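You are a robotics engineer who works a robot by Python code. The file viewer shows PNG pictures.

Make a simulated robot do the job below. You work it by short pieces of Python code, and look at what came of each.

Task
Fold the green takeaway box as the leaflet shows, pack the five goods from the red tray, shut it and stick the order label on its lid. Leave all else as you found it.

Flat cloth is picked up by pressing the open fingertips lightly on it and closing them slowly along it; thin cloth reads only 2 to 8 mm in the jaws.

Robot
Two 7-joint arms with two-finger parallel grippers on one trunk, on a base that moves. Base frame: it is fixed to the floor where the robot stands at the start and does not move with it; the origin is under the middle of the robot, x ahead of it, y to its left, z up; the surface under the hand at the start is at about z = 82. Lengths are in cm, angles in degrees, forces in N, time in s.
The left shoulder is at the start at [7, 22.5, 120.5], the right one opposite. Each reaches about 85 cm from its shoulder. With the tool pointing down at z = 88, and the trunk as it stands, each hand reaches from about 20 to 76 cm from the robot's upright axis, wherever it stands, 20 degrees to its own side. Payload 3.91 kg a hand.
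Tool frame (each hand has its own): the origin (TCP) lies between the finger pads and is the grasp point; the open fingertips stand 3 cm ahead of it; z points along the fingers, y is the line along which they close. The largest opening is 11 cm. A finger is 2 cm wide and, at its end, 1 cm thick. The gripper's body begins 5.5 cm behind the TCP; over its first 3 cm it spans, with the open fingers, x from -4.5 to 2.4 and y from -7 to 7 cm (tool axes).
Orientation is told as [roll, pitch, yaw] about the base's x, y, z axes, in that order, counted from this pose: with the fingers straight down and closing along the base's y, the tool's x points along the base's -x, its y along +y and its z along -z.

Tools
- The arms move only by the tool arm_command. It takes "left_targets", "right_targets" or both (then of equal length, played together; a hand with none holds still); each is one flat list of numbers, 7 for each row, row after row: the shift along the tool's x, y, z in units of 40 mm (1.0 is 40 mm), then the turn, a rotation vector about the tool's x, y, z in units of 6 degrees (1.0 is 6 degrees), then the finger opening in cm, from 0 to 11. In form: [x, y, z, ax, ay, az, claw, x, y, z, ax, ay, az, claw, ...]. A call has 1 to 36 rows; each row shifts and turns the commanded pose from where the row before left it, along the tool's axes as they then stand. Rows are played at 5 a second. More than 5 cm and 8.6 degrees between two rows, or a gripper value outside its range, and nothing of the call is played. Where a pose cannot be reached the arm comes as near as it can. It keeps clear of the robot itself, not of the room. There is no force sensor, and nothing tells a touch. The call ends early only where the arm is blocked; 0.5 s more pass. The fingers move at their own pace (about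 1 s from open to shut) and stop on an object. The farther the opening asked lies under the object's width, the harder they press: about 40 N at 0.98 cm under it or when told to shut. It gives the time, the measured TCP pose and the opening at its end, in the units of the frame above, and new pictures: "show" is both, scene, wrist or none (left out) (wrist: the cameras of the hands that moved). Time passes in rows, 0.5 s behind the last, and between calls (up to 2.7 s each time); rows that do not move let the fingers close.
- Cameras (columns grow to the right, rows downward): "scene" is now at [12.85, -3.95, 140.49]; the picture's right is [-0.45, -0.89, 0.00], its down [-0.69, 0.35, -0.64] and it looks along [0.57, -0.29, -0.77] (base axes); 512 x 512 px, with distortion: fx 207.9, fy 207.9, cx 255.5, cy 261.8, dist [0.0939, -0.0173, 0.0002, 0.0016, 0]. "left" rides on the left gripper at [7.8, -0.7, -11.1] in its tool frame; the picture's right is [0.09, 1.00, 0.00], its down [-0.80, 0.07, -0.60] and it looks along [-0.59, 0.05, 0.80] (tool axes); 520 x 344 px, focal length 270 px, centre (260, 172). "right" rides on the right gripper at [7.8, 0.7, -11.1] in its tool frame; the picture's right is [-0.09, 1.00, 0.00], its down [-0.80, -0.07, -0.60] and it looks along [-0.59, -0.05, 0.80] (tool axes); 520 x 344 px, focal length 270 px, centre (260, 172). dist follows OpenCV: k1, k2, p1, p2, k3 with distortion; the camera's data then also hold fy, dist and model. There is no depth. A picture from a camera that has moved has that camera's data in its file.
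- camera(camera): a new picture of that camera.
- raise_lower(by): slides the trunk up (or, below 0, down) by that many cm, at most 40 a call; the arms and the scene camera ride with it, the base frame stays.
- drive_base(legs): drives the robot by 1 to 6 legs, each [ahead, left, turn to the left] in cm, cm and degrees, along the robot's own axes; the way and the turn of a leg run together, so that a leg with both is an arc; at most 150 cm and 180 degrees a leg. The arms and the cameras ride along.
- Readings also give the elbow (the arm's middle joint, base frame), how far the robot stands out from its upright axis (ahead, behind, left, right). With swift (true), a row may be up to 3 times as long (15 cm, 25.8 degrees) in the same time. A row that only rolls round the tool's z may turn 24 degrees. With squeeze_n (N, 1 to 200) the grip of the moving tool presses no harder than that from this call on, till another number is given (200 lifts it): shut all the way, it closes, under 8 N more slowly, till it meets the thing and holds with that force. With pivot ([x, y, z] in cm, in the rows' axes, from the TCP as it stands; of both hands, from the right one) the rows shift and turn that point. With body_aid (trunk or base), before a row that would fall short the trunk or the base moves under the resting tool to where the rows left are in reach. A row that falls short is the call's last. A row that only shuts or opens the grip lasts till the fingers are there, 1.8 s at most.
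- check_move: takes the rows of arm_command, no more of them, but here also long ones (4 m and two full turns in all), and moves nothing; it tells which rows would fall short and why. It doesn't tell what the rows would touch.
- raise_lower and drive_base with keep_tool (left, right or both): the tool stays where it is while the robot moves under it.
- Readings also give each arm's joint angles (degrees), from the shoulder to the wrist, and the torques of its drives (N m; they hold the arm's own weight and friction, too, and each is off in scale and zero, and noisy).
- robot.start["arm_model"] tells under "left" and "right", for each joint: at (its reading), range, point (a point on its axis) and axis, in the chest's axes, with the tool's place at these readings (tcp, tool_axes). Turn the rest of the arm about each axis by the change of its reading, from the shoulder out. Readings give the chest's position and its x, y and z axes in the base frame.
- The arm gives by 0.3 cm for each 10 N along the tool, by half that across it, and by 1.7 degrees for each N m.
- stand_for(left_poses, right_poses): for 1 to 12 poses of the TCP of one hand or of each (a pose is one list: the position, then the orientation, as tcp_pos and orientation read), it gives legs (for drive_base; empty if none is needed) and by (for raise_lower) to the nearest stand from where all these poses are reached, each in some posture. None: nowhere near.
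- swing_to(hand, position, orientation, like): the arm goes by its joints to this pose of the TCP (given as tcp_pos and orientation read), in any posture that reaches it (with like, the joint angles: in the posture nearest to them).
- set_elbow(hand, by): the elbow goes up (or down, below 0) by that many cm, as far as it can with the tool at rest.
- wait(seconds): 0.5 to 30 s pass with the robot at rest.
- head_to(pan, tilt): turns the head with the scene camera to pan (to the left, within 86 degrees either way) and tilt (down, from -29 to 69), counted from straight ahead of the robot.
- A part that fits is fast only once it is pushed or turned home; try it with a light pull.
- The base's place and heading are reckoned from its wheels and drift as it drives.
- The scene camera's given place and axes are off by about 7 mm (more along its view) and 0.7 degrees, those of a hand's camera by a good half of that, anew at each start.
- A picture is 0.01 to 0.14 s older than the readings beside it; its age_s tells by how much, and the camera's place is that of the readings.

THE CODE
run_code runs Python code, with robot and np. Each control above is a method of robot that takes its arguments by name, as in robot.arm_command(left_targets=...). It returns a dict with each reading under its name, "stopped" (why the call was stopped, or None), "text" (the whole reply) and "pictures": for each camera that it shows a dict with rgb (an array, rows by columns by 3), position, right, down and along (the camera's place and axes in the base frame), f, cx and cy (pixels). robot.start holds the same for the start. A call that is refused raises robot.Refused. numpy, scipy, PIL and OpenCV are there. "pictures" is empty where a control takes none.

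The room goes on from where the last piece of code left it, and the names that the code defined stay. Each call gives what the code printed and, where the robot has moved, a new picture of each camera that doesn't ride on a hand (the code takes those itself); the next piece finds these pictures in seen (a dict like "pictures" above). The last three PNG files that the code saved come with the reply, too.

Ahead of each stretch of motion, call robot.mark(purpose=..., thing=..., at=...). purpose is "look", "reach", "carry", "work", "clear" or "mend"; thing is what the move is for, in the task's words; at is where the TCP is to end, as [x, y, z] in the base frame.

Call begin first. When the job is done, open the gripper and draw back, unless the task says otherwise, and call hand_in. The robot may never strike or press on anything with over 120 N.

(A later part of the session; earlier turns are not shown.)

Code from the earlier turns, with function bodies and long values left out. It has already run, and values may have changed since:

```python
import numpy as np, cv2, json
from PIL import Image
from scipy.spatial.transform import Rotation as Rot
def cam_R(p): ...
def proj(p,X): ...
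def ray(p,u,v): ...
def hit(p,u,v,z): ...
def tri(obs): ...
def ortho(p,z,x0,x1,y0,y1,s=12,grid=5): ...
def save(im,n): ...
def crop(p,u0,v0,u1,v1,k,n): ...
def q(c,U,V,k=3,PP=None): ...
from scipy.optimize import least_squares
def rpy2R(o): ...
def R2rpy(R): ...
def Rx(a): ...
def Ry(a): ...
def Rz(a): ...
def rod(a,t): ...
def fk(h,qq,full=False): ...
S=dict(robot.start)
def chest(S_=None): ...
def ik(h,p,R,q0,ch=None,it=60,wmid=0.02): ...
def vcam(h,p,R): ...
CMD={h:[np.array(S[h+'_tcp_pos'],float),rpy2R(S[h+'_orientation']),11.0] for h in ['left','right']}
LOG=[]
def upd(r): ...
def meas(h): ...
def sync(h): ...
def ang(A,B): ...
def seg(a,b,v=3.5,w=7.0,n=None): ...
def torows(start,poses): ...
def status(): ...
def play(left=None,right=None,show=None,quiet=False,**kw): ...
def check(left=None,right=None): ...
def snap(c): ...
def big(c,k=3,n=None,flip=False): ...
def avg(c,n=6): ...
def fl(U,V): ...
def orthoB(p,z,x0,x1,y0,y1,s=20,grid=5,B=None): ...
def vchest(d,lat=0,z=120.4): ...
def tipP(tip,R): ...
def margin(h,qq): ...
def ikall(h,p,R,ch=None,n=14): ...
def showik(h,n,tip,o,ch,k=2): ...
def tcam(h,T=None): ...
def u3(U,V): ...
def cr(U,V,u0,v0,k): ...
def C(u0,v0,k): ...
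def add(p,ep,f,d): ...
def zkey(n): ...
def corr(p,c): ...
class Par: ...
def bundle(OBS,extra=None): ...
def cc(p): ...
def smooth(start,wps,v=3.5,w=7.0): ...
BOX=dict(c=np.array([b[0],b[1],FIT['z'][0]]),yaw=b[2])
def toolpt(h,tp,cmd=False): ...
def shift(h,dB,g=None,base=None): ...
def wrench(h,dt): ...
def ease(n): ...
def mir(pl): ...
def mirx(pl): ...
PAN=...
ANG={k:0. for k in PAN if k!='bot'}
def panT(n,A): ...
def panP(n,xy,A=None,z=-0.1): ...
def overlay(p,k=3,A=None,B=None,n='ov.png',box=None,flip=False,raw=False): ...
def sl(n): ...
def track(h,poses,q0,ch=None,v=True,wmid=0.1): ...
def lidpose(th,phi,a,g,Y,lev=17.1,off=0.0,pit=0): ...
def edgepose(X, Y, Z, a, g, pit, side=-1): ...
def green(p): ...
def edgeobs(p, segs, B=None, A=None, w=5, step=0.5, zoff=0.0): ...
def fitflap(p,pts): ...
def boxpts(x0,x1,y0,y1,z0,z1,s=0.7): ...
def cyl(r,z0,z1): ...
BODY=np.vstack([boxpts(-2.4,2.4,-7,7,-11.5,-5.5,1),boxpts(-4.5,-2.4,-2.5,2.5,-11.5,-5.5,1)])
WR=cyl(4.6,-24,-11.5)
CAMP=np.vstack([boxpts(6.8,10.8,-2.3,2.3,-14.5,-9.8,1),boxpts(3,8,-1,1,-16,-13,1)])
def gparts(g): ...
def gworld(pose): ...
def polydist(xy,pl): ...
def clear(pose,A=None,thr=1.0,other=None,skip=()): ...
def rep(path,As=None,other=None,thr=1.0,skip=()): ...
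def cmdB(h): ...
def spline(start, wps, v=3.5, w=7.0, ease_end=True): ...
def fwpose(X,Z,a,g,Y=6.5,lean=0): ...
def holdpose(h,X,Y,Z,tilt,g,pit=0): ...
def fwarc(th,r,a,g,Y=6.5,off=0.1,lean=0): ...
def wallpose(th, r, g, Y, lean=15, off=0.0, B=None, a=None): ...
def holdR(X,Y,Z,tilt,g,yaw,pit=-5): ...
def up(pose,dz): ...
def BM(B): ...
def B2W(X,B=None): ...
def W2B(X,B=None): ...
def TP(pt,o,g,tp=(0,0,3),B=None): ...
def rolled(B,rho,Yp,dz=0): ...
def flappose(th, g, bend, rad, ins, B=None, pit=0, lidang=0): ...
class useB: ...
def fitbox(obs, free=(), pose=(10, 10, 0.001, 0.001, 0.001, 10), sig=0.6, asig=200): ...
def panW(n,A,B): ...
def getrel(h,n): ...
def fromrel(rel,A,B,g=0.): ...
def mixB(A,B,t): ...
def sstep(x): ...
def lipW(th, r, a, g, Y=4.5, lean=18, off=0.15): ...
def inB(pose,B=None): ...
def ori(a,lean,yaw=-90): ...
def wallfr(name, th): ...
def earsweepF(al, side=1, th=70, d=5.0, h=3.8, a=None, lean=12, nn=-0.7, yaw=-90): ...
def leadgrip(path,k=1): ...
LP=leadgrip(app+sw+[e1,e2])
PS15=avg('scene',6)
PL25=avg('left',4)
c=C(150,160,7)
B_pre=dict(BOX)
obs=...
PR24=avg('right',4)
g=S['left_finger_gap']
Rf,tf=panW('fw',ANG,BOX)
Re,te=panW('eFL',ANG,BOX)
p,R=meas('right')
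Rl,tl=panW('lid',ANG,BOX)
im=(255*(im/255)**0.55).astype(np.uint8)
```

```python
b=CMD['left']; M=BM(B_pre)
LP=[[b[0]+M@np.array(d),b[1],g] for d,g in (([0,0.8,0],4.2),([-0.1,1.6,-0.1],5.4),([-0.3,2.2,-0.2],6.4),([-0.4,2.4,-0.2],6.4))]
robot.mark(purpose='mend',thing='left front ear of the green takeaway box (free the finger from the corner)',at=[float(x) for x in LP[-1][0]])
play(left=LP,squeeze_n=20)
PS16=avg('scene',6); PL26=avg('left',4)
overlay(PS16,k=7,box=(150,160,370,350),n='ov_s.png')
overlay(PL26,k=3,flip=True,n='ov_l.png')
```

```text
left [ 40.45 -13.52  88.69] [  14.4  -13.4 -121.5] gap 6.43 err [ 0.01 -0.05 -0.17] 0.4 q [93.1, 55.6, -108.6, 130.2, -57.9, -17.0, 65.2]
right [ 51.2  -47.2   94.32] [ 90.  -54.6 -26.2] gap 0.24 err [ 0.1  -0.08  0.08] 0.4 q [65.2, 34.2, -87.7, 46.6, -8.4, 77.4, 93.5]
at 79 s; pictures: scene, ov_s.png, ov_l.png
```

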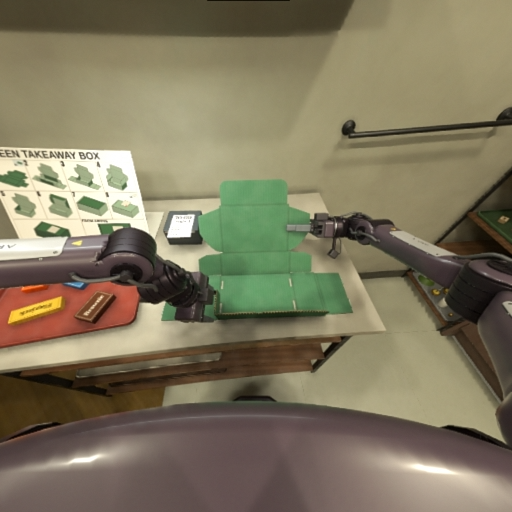

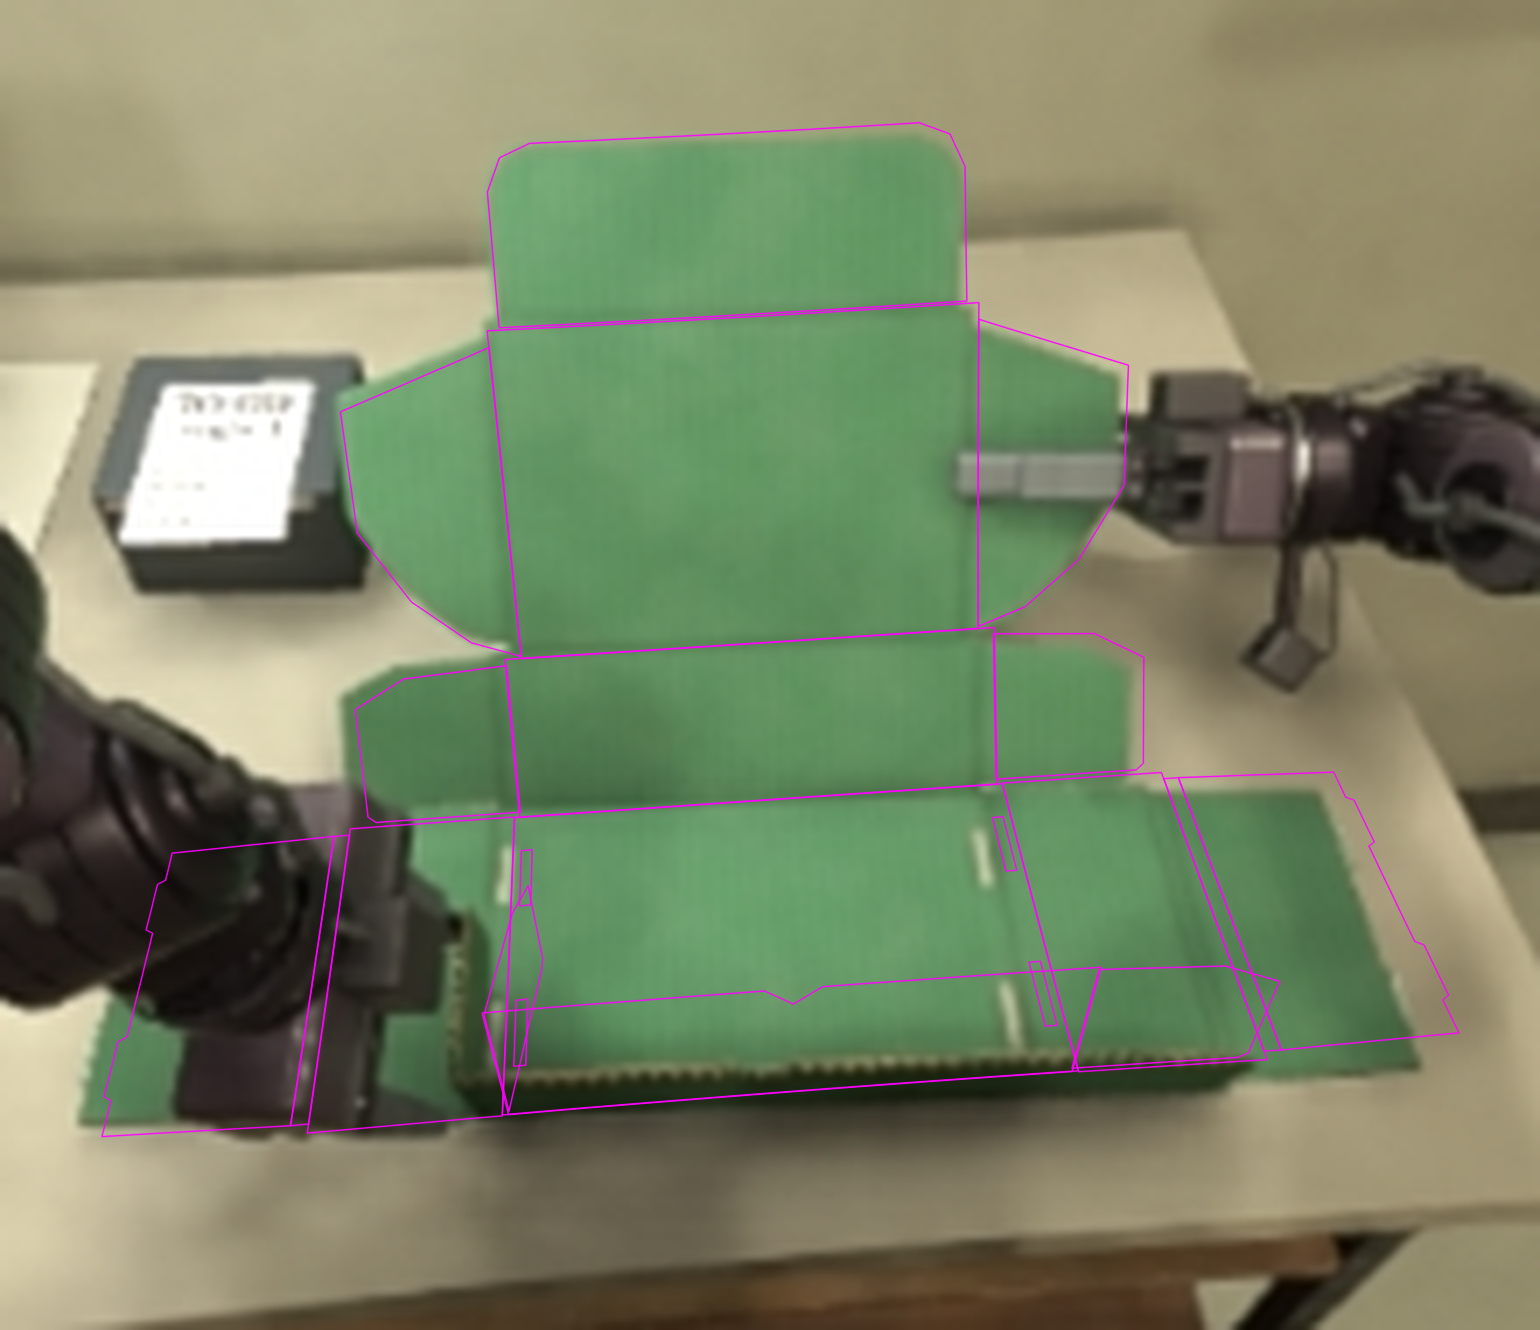

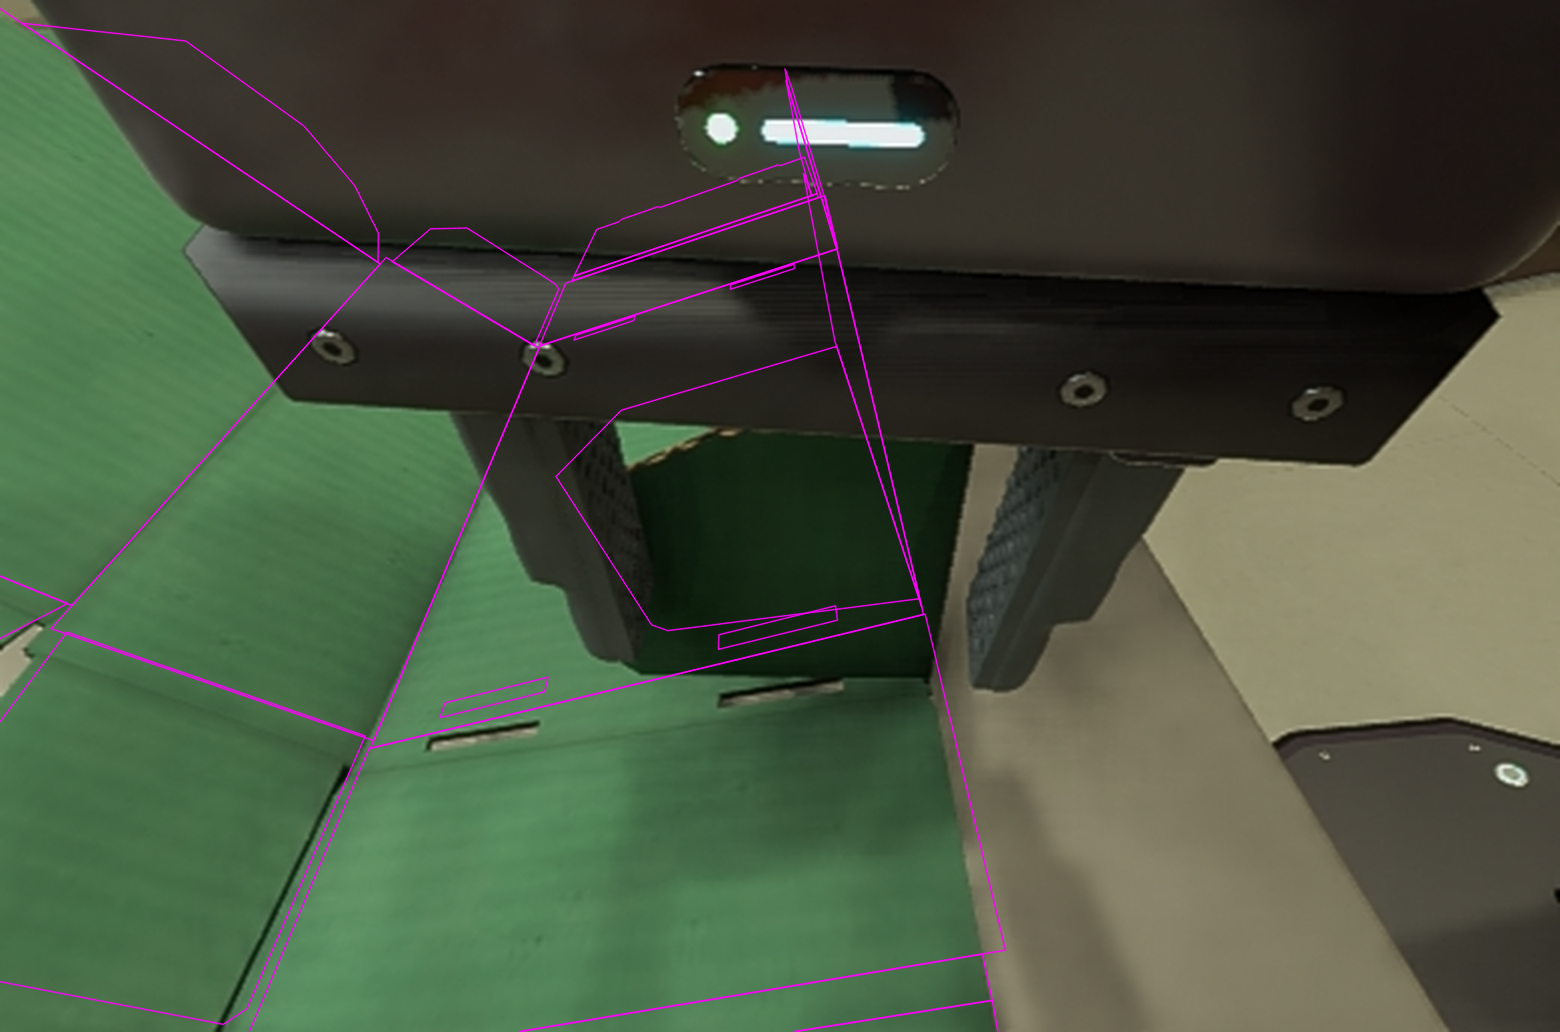

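```python
c=C(150,160,7)
BOX.update(roll=0.,pitch=0.); BOX['c']=np.array([BOX['c'][0],BOX['c'][1],82.25]); ANG.update(eFL=95,fw=77,lid=0,bw=55)
obs=[(PS16,'iL',(-7.06,27.6),c(80,1122)),(PS16,'iR',(7.06,-27.6),c(1320,793)),(PS16,'iR',(-7.06,-27.6),c(1422,1069)),
(PS16,'bot',(5.61,-11.15),c(977,828)),(PS16,'bot',(2.46,-11.15),c(987,886)),(PS16,'bot',(-2.46,-11.15),c(1005,982)),(PS16,'bot',(5.61,11.15),c(507,846)),(PS16,'bot',(2.46,11.15),c(502,904)),
(PL26,'bot',(5.61,11.15),fl(428,745)),(PL26,'bot',(2.46,11.15),fl(538,727)),(PL26,'bot',(-2.46,11.15),fl(720,702)),(PL26,'bot',(-5.61,11.15),fl(842,685)),
(PL26,'eFL',(-8.1,18.55),fl(637,673)),(PS16,'fw',(-15.24,1.09),c(760,1067)),(PS16,'fw',(-15.24,-1.09),c(820,1065)),(PS16,'fw',(-15.24,11.5),c(460,1082)),
(PS16,'eFR',(-13.48,-18.65),c(1252,1064)),(PS16,'eFL',(-13.48,18.65),c(464,917)),
(PS16,'eBL',(13.48,18.65),c(342,697)),(PS16,'eBR',(13.48,-18.65),c(1135,672)),(PS16,'dL',(27.05,17.5),c(337,395)),(PS16,'dR',(27.05,-17.5),c(1119,376)),(PL26,'bw',(15.4,11.55),fl(24,650))]
fitbox(obs,free=['fw','bw','eFL','lid'],pose=(10,10,0.3,2,2,20))
print(BOX)
overlay(PS16,k=7,box=(150,160,370,350),n='ov_s.png')
overlay(PL26,k=3,flip=True,n='ov_l.png')
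def fingers_in(h,panels,cmd=False):
    p,R=(CMD[h][:2] if cmd else meas(h)); g=CMD[h][2] if cmd else S[h+'_finger_gap']
    for n in panels:
        Rp,tp=panW(n,ANG,BOX)
        for s in (1,-1):
            print(n,'f+' if s>0 else 'f-',[np.round(Rp.T@(p+R@np.array([x,s*g/2,3.05])-tp)+[0,0,0.1],2) for x in (-1,1)])
fingers_in('left',['fw','eFL']); fingers_in('right',['lid'])
p,R=meas('right'); Rl,tl=panW('lid',ANG,BOX); print(Rl.T@R)
```

```text
shift [-0.02  1.01 -0.1   0.25 -0.63 -1.45] {'fw': (78.9, 0.7), 'bw': (50.3, 0.9), 'eFL': (91.3, 0.8), 'lid': (1.3, 2.8)} res [1.9 0.6 0.7 0.3 0.3 0.4 0.4 0.6 0.5 0.2 0.6 0.8 0.3 3.1 3.3 0.7 0.4 1.6
 0.6 0.8 1.1 0.6 0.1]
{'yaw': np.float64(-22.953782788261062), 'roll': np.float64(0.24687214627019724), 'c': array([ 40.74, -28.59,  82.15]), 'pitch': np.float64(-0.6277341538643075)}
fw f+ [array([-11.37,  11.75,   6.04]), array([-10.85,  13.67,   6.22])]
fw f- [array([-11.1 ,  12.3 ,  -0.36]), array([-10.58,  14.23,  -0.18])]
eFL f+ [array([-11.37,  17.53,  -0.39]), array([-10.85,  17.67,  -2.32])]
eFL f- [array([-11.1 ,  11.12,  -0.8 ]), array([-10.58,  11.26,  -2.72])]
lid f+ [array([24.1 , -9.98,  0.42]), array([22.1 , -9.92,  0.34])]
lid f- [array([ 24.11, -10.  ,   0.18]), array([22.11, -9.94,  0.1 ])]
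[[-1.   -0.04  0.03]
 [ 0.03  0.05  1.  ]
 [-0.04  1.   -0.05]]
at 79 s; pictures: ov_s.png, ov_l.png
```

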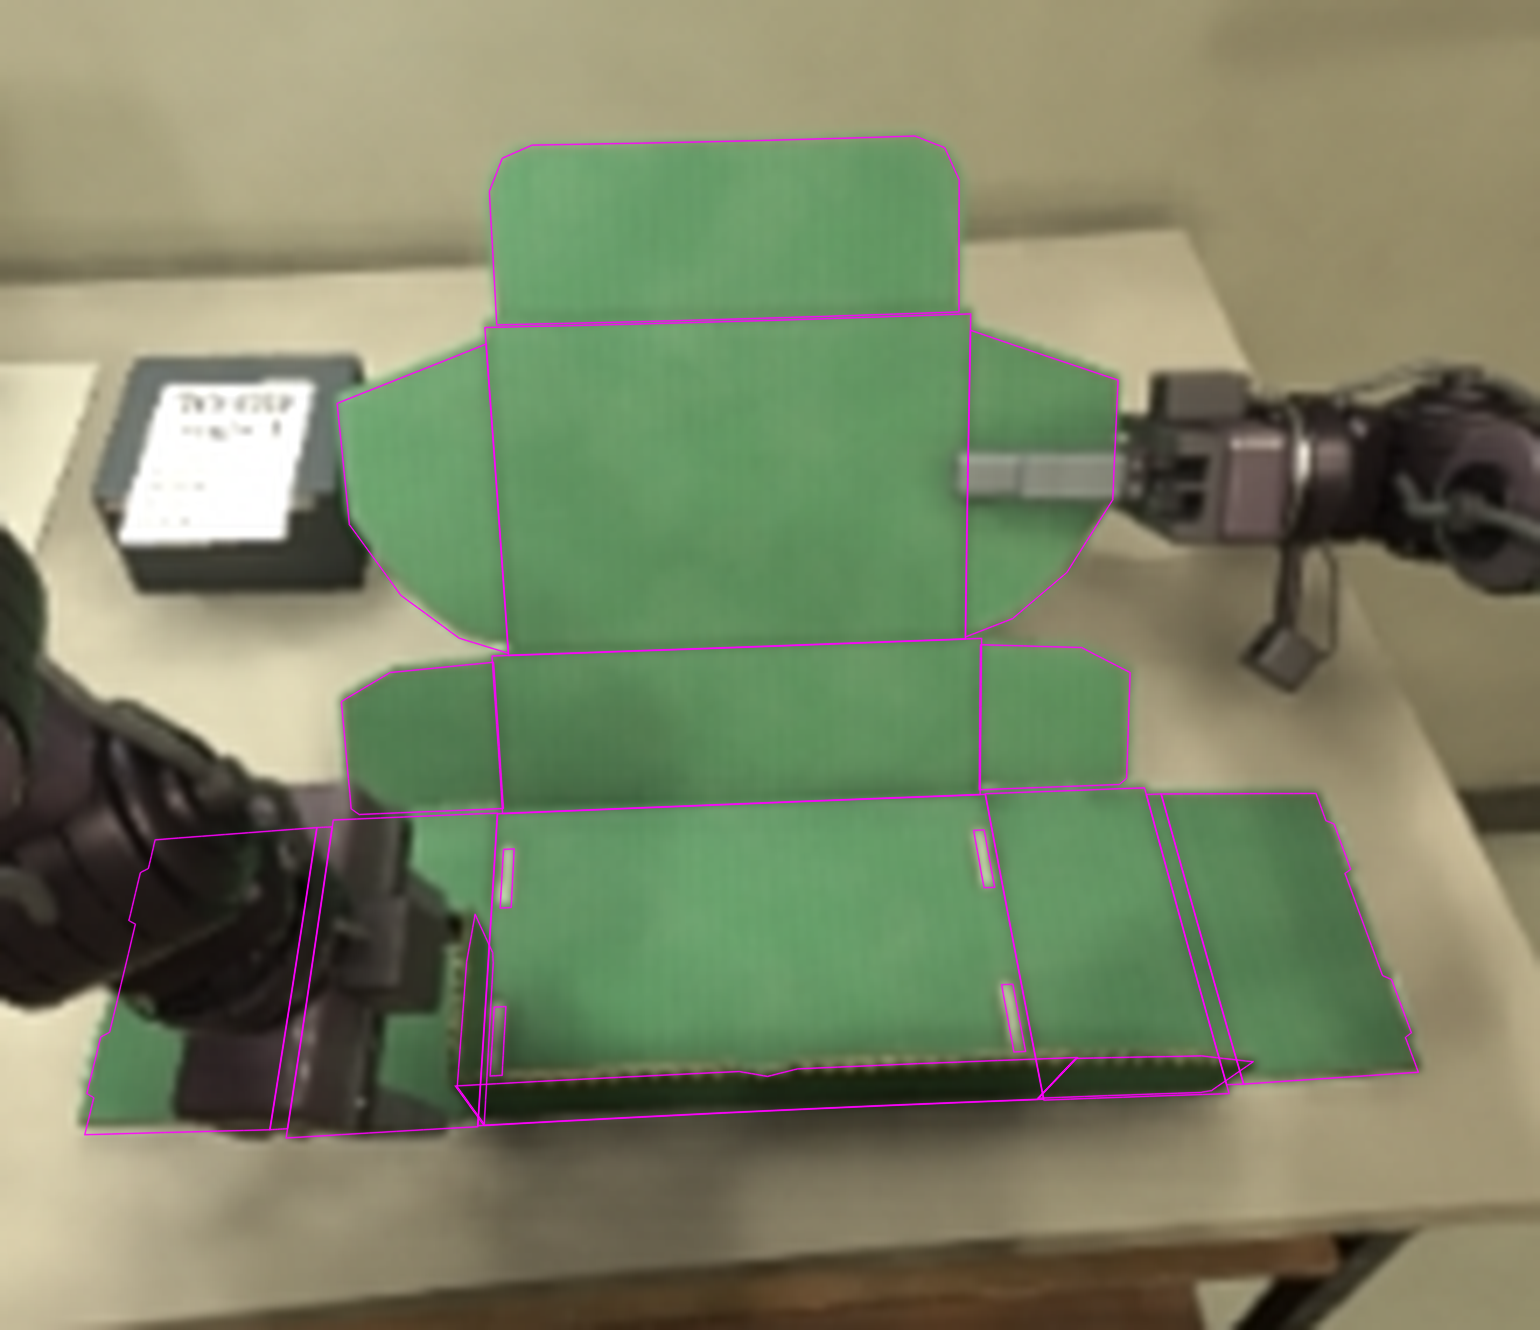

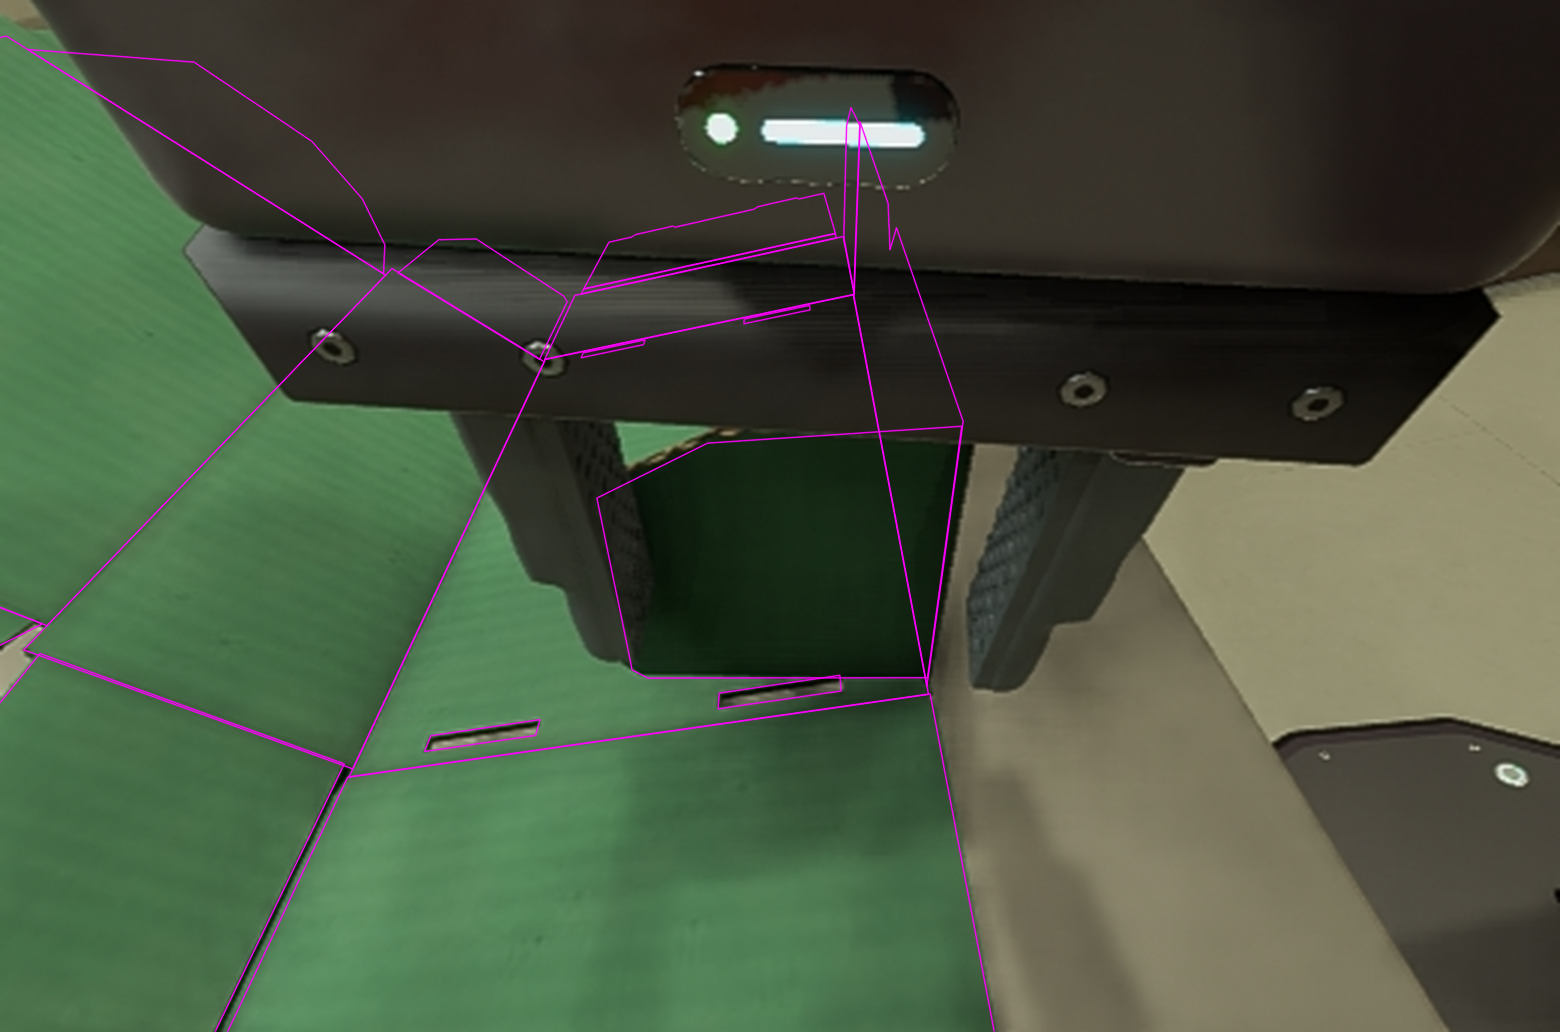

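```python
BOX.update(roll=0.,pitch=0.); BOX['c']=np.array([BOX['c'][0],BOX['c'][1],82.25])+BM(BOX)@[0.05,0,0]; ANG.update(fw=78,bw=51.5,lid=1.5)
def sq(Ycor,nf,nn,h=3.7,th=78,lean=14,side=1,dyaw=0):
    o,u,n=wallfr('fw',th); g=nf-nn
    return TP(o+h*u+(nf-g/2)*n+np.array([0,side*(Ycor+0.97),0]),Rz(dyaw)@ori(90-th,side*lean,-90),g,(0,0,3.05))
LP=[sq(11.9,5.3,-1.1,h=3.4,dyaw=-3.5),sq(11.2,4.9,-1.5,dyaw=-1.5),sq(10.2,4.7,-1.7),sq(9.2,4.4,-1.6)]
for p in [CMD['left']]+LP: print(W2B(p[0]+p[1]@[0,0,3.05]),round(p[2],1))
robot.mark(purpose='work',thing='left front ear of the green takeaway box (fold in)',at=[float(x) for x in LP[-1][0]])
play(left=LP,squeeze_n=8)
PL27=avg('left',4); ANG['eFL']=118
overlay(PL27,k=3,flip=True,n='ov_l.png')
```

```text
[-5.58 13.01  3.73] 6.4
[-6.35 12.87  3.66] 6.4
[-6.81 12.17  3.87] 6.4
[-7.   11.17  3.83] 6.4
[-7.1  10.17  3.81] 6.0
left [ 38.08 -15.64  88.95] [  12.6  -13.5 -115.6] gap 6.23 err [ 0.15 -0.09 -0.  ] 0.5 q [92.4, 47.7, -107.3, 130.6, -61.3, -19.2, 79.9]
right [ 51.2  -47.21  94.31] [ 90.3 -54.5 -26.5] gap 0.24 err [ 0.1  -0.09  0.07] 0.4 q [65.0, 34.1, -87.7, 46.4, -8.3, 77.6, 93.4]
at 81 s; pictures: scene, ov_l.png
```

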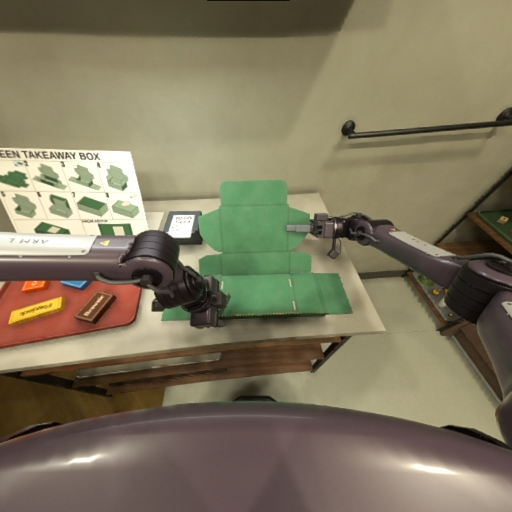

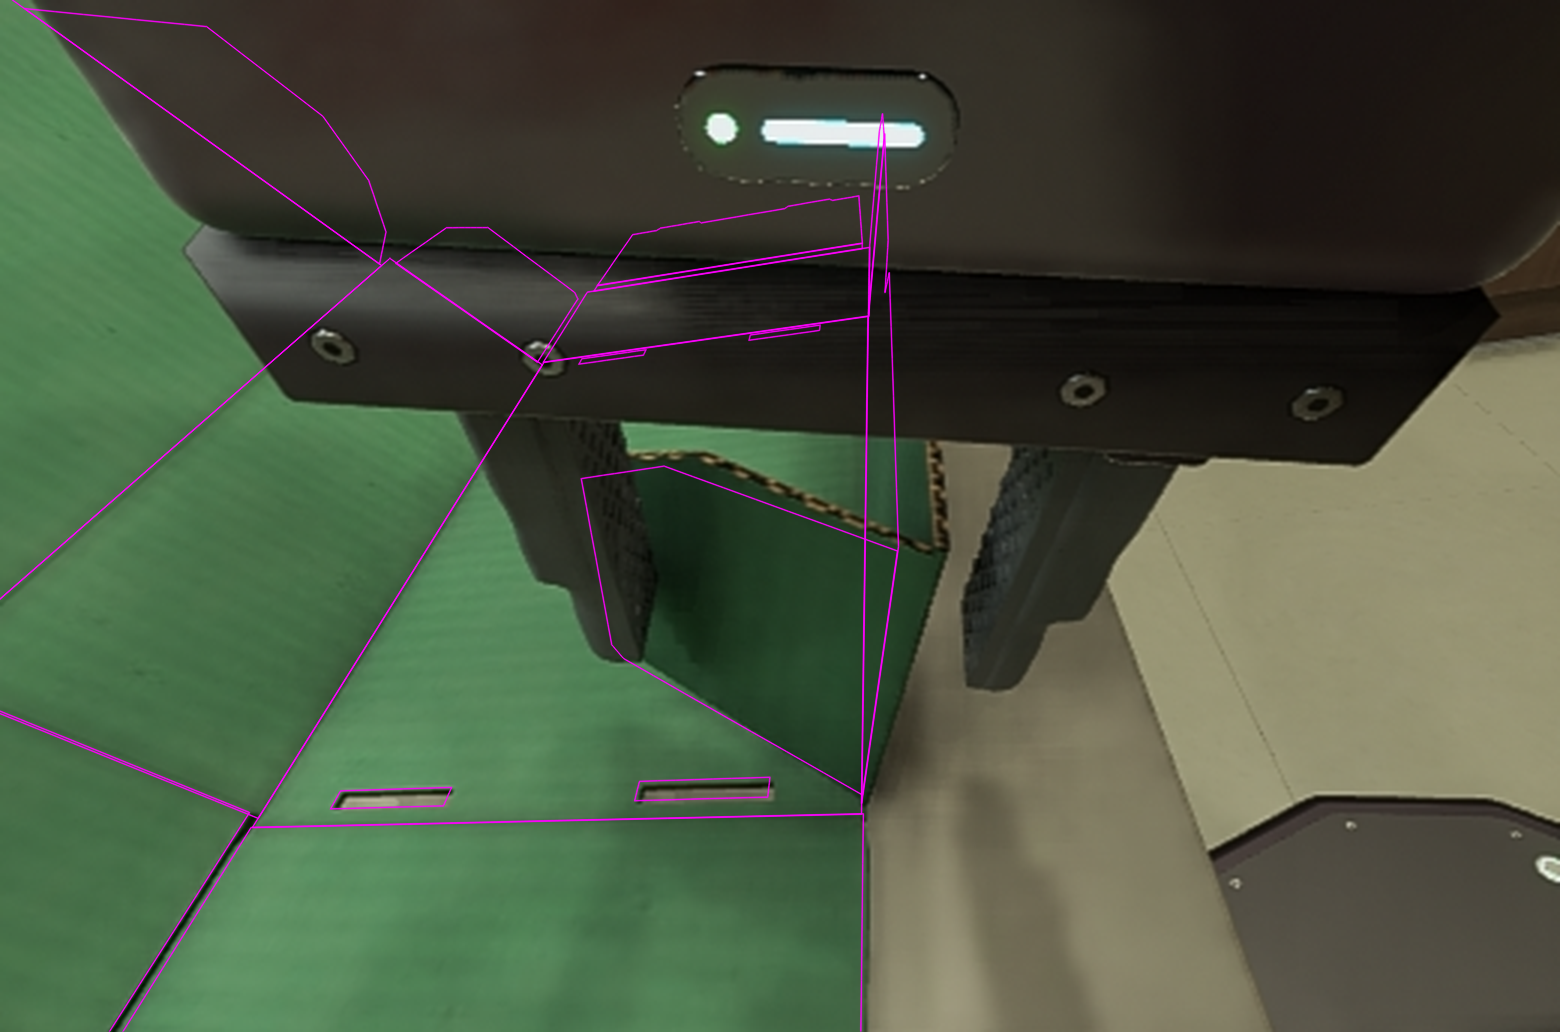

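```python
LP=[sq(8.4,3.8,-1.3),sq(7.7,3.1,-0.7),sq(7.4,2.3,-0.1),sq(7.3,1.7,0.5)]
LP[0][2]=4.4; LP[1][2]=3.0; LP[2][2]=1.8
LP.append([LP[-1][0],LP[-1][1],1.0])
robot.mark(purpose='work',thing='left front ear of the green takeaway box (set its crease)',at=[float(x) for x in LP[-1][0]])
r=play(left=LP,squeeze_n=8)
PL28=avg('left',4); ANG['eFL']=150
overlay(PL28,k=3,flip=True,n='ov_l.png')
```

```text
left [ 36.88 -17.2   88.8 ] [  12.1  -13.5 -116.1] gap 0.98 err [-0.04 -0.01 -0.09] 0.4 q [91.6, 43.4, -106.1, 129.4, -62.4, -19.4, 82.7]
right [ 51.19 -47.21  94.34] [ 90.8 -54.8 -27.3] gap 0.24 err [ 0.09 -0.09  0.1 ] 0.5 q [64.7, 34.1, -87.1, 46.4, -8.1, 77.3, 93.4]
at 86 s; pictures: scene, ov_l.png
```

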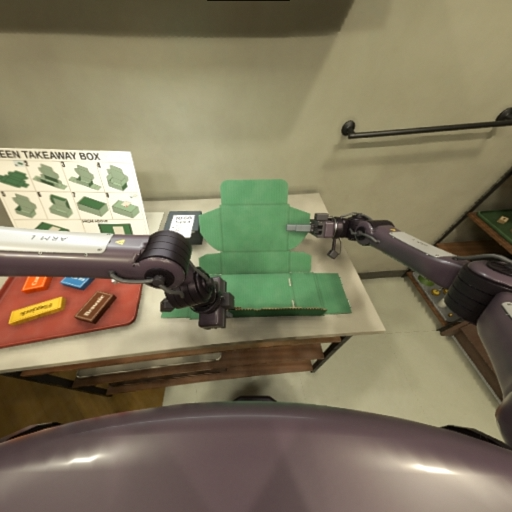

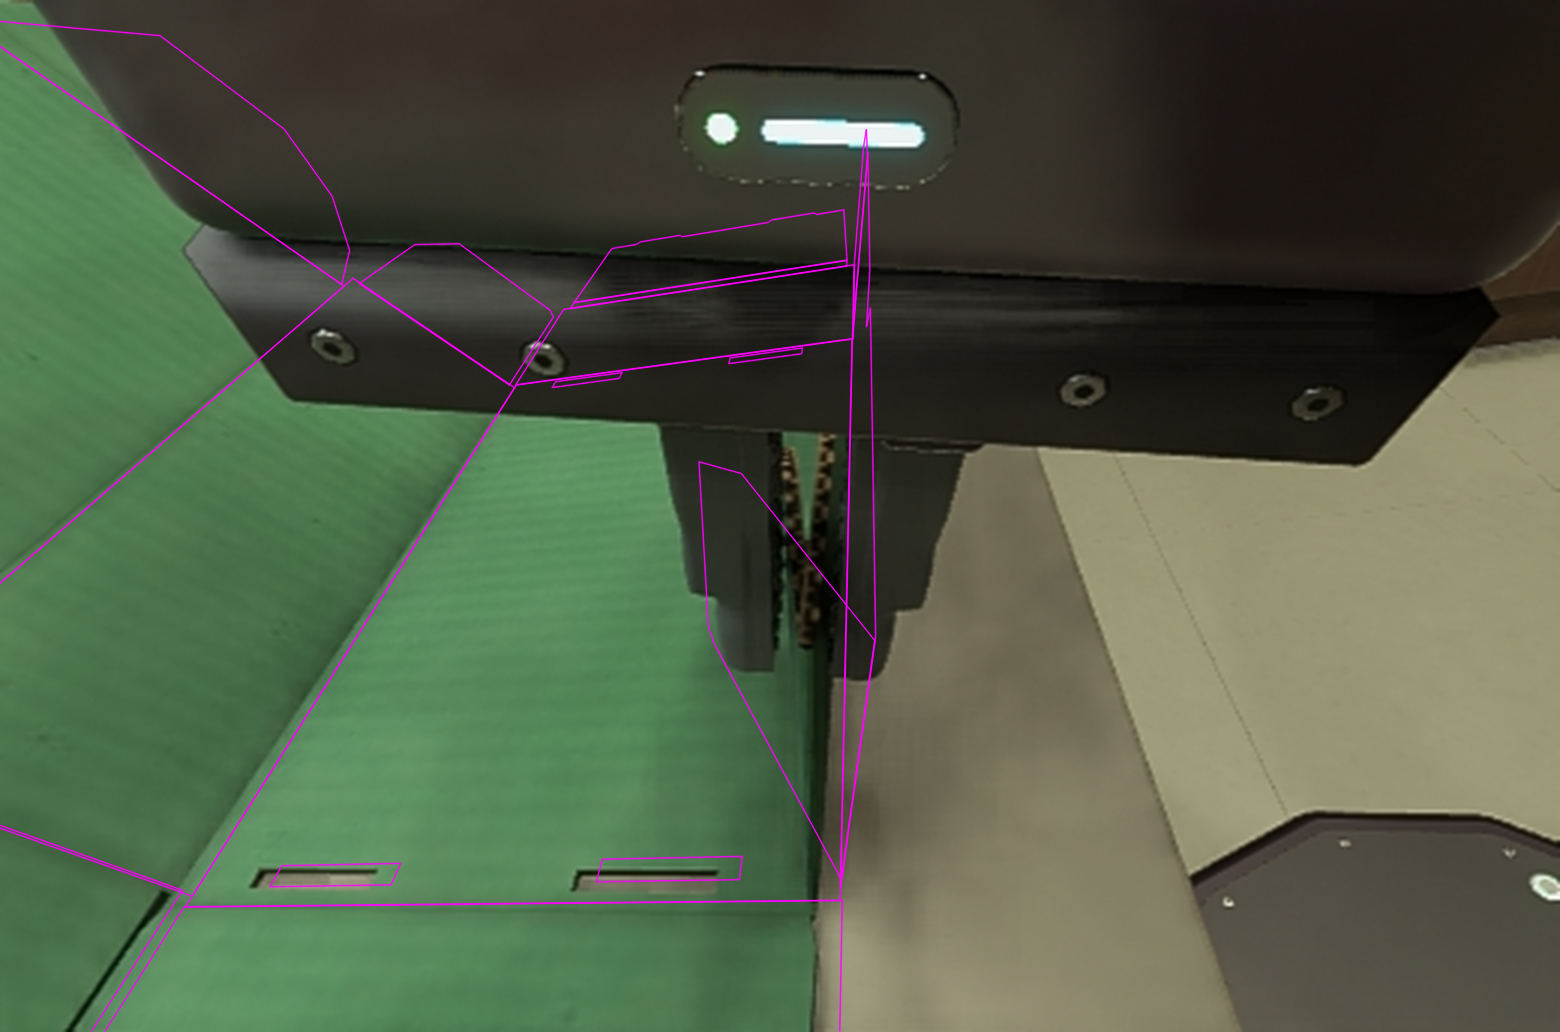

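```python
PS17=avg('scene',6)
overlay(PS17,k=7,box=(150,160,370,350),n='ov_s.png')
obs=[(PL28,'bot',(5.61,11.15),fl(255,879)),(PL28,'bot',(2.46,11.15),fl(374,879)),(PL28,'bot',(-2.46,11.15),fl(574,881)),(PL28,'bot',(-5.61,11.15),fl(717,882))]
print([W2B(hit(cc(PL28),o[3],82.25)) if False else None for o in obs])
print(BODY.min(0),BODY.max(0),WR.min(0),WR.max(0),CAMP.min(0),CAMP.max(0))
```

```text
[None, None, None, None]
[ -4.5  -7.  -11.5] [ 2.4  7.  -5.5] [ -4.6  -4.6 -24. ] [  4.6   4.6 -12. ] [  3.   -2.3 -16. ] [10.8  2.3 -9.8]
at 86 s; pictures: ov_s.png
```

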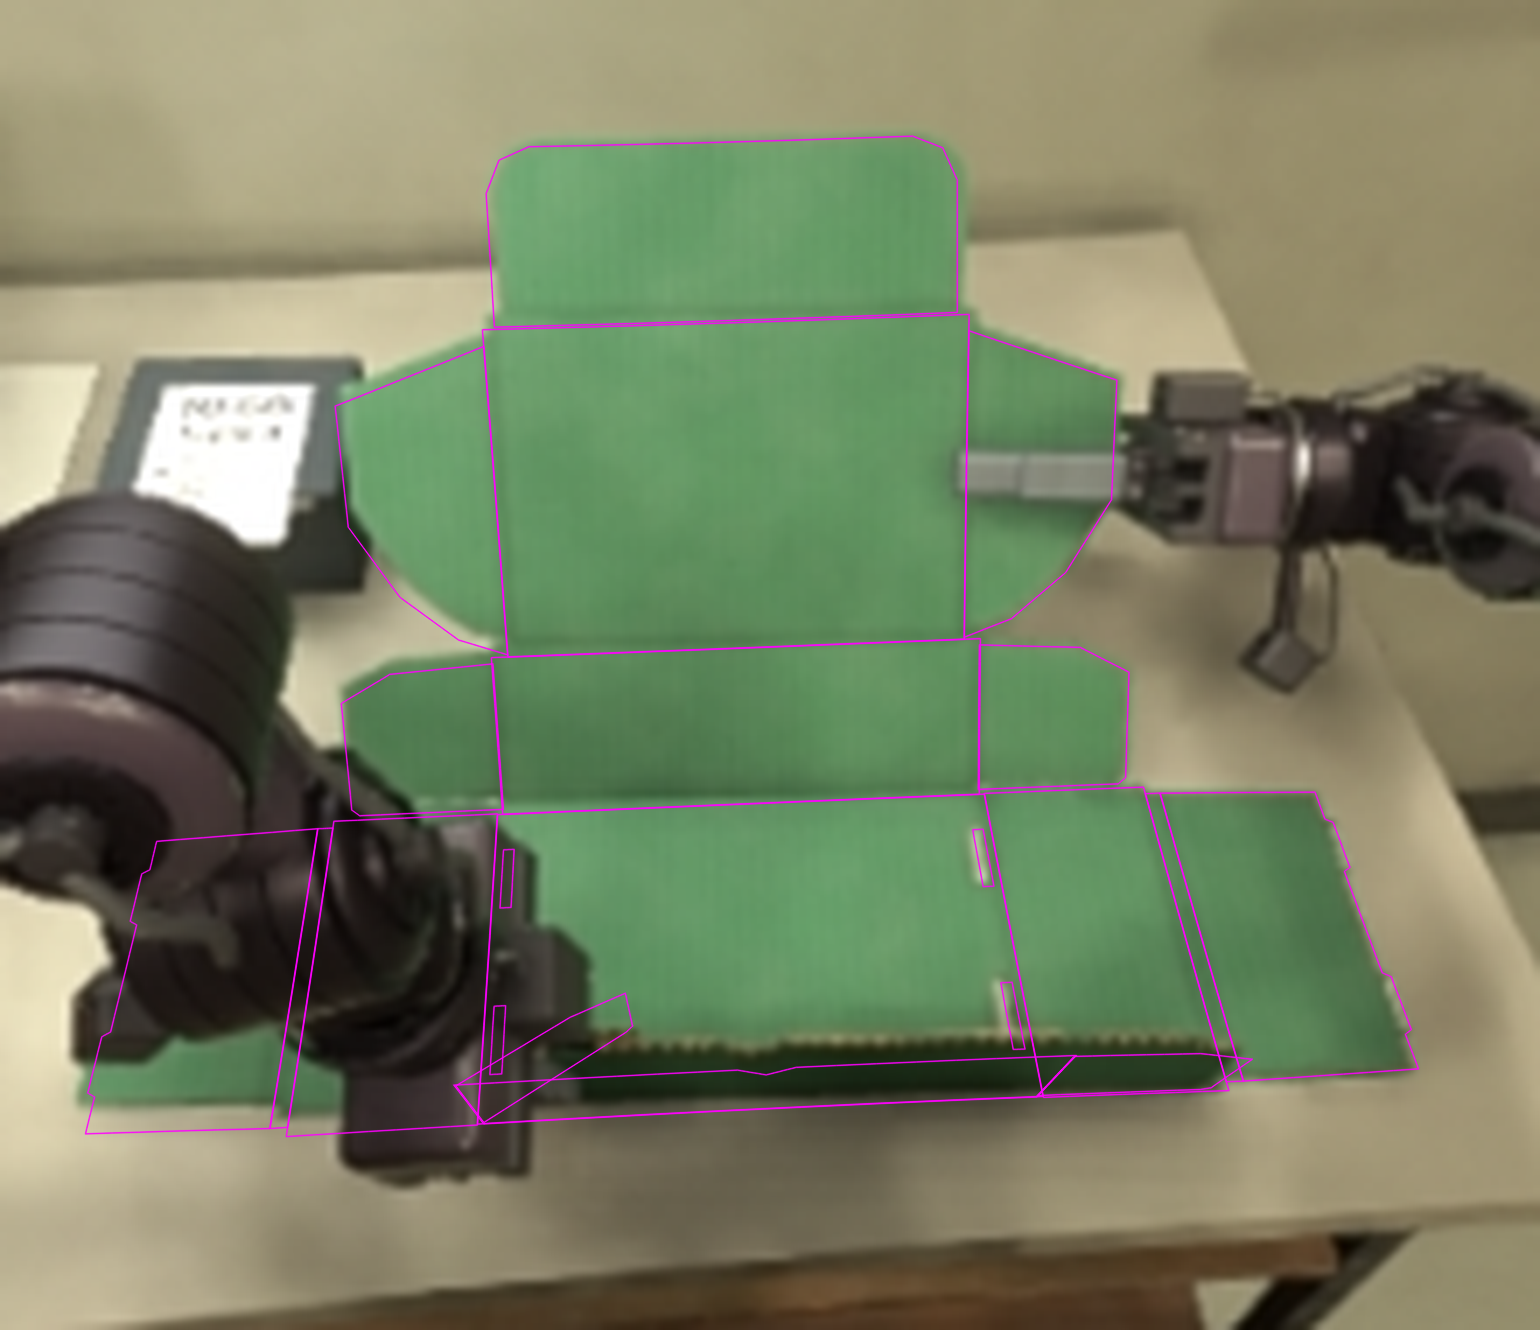

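```python
from scipy.ndimage import map_coordinates
SLOTS=[[(sx*2.46,sy*10.93),(sx*5.61,sy*10.93),(sx*5.61,sy*11.37),(sx*2.46,sy*11.37)] for sx in(1,-1) for sy in(1,-1)]
def edgesamples(step=0.7):
    out=[]
    def add(n,poly,inward):
        poly=np.array(poly,float); ar=np.sum(poly[:,0]*np.roll(poly[:,1],-1)-poly[:,1]*np.roll(poly[:,0],-1)); sg=np.sign(ar)*inward
        for a,b in zip(poly,np.roll(poly,-1,0)):
            L=np.linalg.norm(b-a); t=(b-a)/L; nin=sg*np.array([-t[1],t[0]])
            m=max(1,int(L/step))
            for s in (np.arange(m)+.5)/m: out.append((n,a+(b-a)*s,t,nin))
    for n,v in PAN.items(): add(n,v[3],1)
    for s in SLOTS: add('bot',s,-1)
    return out
ES=edgesamples()
def occluded(cpos,X,A,B,own):
    occ=np.zeros(len(X),bool)
    for n,v in PAN.items():
        R,t=panW(n,A,B); o=R.T@(cpos-t)+[0,0,.1]; L=(X-t)@R+[0,0,.1]
        with np.errstate(all='ignore'): s=o[2]/(o[2]-L[:,2])
        m=(s>0)&(s<1)&(own!=n)&(np.abs(L[:,2])>0.25)
        if m.any():
            Q=o[:2]+(L[m,:2]-o[:2])*s[m,None]; occ[np.where(m)[0][polydist(Q,v[3])<0.3]]=True
    return occ
def greenness(rgb):
    f=rgb.astype(float); return (f[...,1]-f[...,0])
def findedges(p,A,B,rad,use=None):
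    c=cc(p); G=greenness(p['rgb']); V=p['rgb'].astype(float); H_,W_=G.shape; out=[]
    es=[e for e in ES if use is None or e[0] in use]
    X=np.array([B2W(panP(n,xy,A),B) for n,xy,t,ni in es]); Xt=np.array([B2W(panP(n,xy+.1*t,A),B) for n,xy,t,ni in es]); Xn=np.array([B2W(panP(n,xy+.1*ni,A),B) for n,xy,t,ni in es])
    occ=occluded(np.array(c['position']),X,A,B,np.array([e[0] for e in es]))
    U,Ut,Un=proj(c,X),proj(c,Xt),proj(c,Xn); dep=(X-c['position'])@np.array(c['along'])
    s=np.arange(-rad-2,rad+2.01,.25)
    for i,e in enumerate(es):
        u=U[i]
        if occ[i] or dep[i]<3 or not(rad+3<u[0]<W_-rad-3 and rad+3<u[1]<H_-rad-3): continue
        t=Ut[i]-u; t/=np.linalg.norm(t)+1e-9; nn=np.array([-t[1],t[0]]); sc=nn@(Un[i]-u)*10
        if abs(sc)<1.0: continue
        nn*=np.sign(sc); pts=u+s[:,None]*nn
        g=map_coordinates(G,[pts[:,1],pts[:,0]],order=1); r=map_coordinates(V[...,0],[pts[:,1],pts[:,0]],order=1)
        ratio=g/(r+g+8); k=6
        d=np.r_[np.zeros(k),ratio[2*k:]-ratio[:-2*k],np.zeros(k)]
        j=int(np.argmax(d-0.01*np.abs(s)))
        if j<k+2 or j>len(s)-k-3 or ratio[j+k+2]<0.2 or ratio[j-k]>0.12 or r[j-k-2]<95: continue
        lo,hi=g[j-k-1],g[j+k+1]; seg_=g[j-k-1:j+k+2]-(lo+hi)/2; z=np.where((seg_[:-1]<0)&(seg_[1:]>=0))[0]
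        if len(z)==0: continue
        z=z[0]; ss=s[j-k-1+z]+.25*(-seg_[z])/(seg_[z+1]-seg_[z])
        out.append((p,e[0],e[1],u+ss*nn,nn))
    return out
def autofit(pics,free=(),pose=(3,3,0.001,0.001,0.001,5),rads=(7,4,2.5),use=None,extra=(),asig=30,commit=True,w=None):
    x0=np.array([0]*6+[ANG[k] for k in free],float); x=x0.copy(); cs={id(p):cc(p) for p in list(pics)+[o[0] for o in extra]}
    def mk(x):
        B=dict(c=BOX['c']+Rz(BOX['yaw'])@x[:3],yaw=BOX['yaw']+x[5],roll=BOX.get('roll',0)+x[3],pitch=BOX.get('pitch',0)+x[4]); A=dict(ANG); A.update(zip(free,x[6:])); return B,A
    for rad in rads:
        B,A=mk(x); groups=[]
        for p in pics:
            ob=findedges(p,A,B,rad*(1 if p['cam']=='scene' else 1.6),use)
            for n in set(o[1] for o in ob):
                oo=[o for o in ob if o[1]==n]; groups.append((p,n,np.array([o[2] for o in oo]),np.array([o[3] for o in oo]),np.array([o[4] for o in oo])))
        def res(x):
            B,A=mk(x); r=[np.sum((proj(cs[id(p)],B2W(panP(n,xy,A),B))-uv)*nn,1)/(1.2 if p['cam']=='scene' else 1.5) for p,n,xy,uv,nn in groups]
            r+=[np.ravel(proj(cs[id(p)],B2W(panP(n,xy,A,0 if n=='bot' else -0.1),B))-uv)/0.4 for p,n,xy,uv in extra]
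            return np.r_[np.concatenate(r),x[:6]/np.array(pose),(x[6:]-x0[6:])/asig]
        so=least_squares(res,x,loss='soft_l1',f_scale=0.7); x=so.x
    B,A=mk(x); sd=np.sqrt(np.diag(np.linalg.inv(so.jac.T@so.jac))); cnt={}
    for p,n,xy,uv,nn in groups: cnt[p['cam'][0]+':'+n]=len(xy)
    print('shift',np.round(x[:6],2),'sd',np.round(sd[:6],2),{k:(float(round(A[k],1)),float(round(s,1))) for k,s in zip(free,sd[6:])},'med res',round(float(np.median(np.abs(so.fun))),2),cnt)
    if commit: BOX.update(B); ANG.update(A)
ANG.update(eFL=172,fw=80)
c=C(150,160,7)
autofit([PS17,PL28],free=['fw','bw','lid'],extra=obs+[(PL28,'fw',(-15.24,11.5),fl(806,648))])
print(BOX)
overlay(PS17,k=7,box=(150,160,370,350),n='ov_s.png'); overlay(PL28,k=3,flip=True,n='ov_l.png')
fingers_in('left',['fw']); fingers_in('right',['lid'])
p,R=meas('right'); Rl,tl=panW('lid',ANG,BOX); print(Rl.T@R)
```

```text
shift [ 0.34  0.16  0.    0.   -0.   -0.98] sd [0.02 0.02 0.   0.   0.   0.09] {'fw': (81.3, 0.2), 'bw': (49.5, 3.0), 'lid': (5.2, 4.9)} med res 0.27 {'s:dL': 23, 's:dR': 22, 's:eBR': 15, 's:bot': 19, 's:eBL': 15, 's:fw': 10, 's:eFR': 7, 's:oL': 3, 's:oR': 17, 's:sR': 2, 's:iR': 38, 's:sL': 2, 's:lid': 6, 's:iL': 13, 's:tuck': 43, 'l:oL': 2, 'l:bot': 20}
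{'yaw': np.float64(-23.92992875434548), 'roll': np.float64(8.335519953256307e-06), 'c': array([ 41.16, -28.6 ,  82.25]), 'pitch': np.float64(-1.9925419494491778e-06)}
fw f+ [array([-11.7 ,   7.  ,   0.84]), array([-11.23,   8.94,   0.84])]
fw f- [array([-11.65,   6.99,  -0.14]), array([-11.18,   8.93,  -0.14])]
lid f+ [array([24.  , -9.93,  0.4 ]), array([22.  , -9.86,  0.4 ])]
lid f- [array([24.  , -9.93,  0.16]), array([22.  , -9.87,  0.16])]
[[-1.   -0.    0.03]
 [ 0.03  0.03  1.  ]
 [-0.    1.   -0.03]]
at 86 s; pictures: ov_s.png, ov_l.png
```

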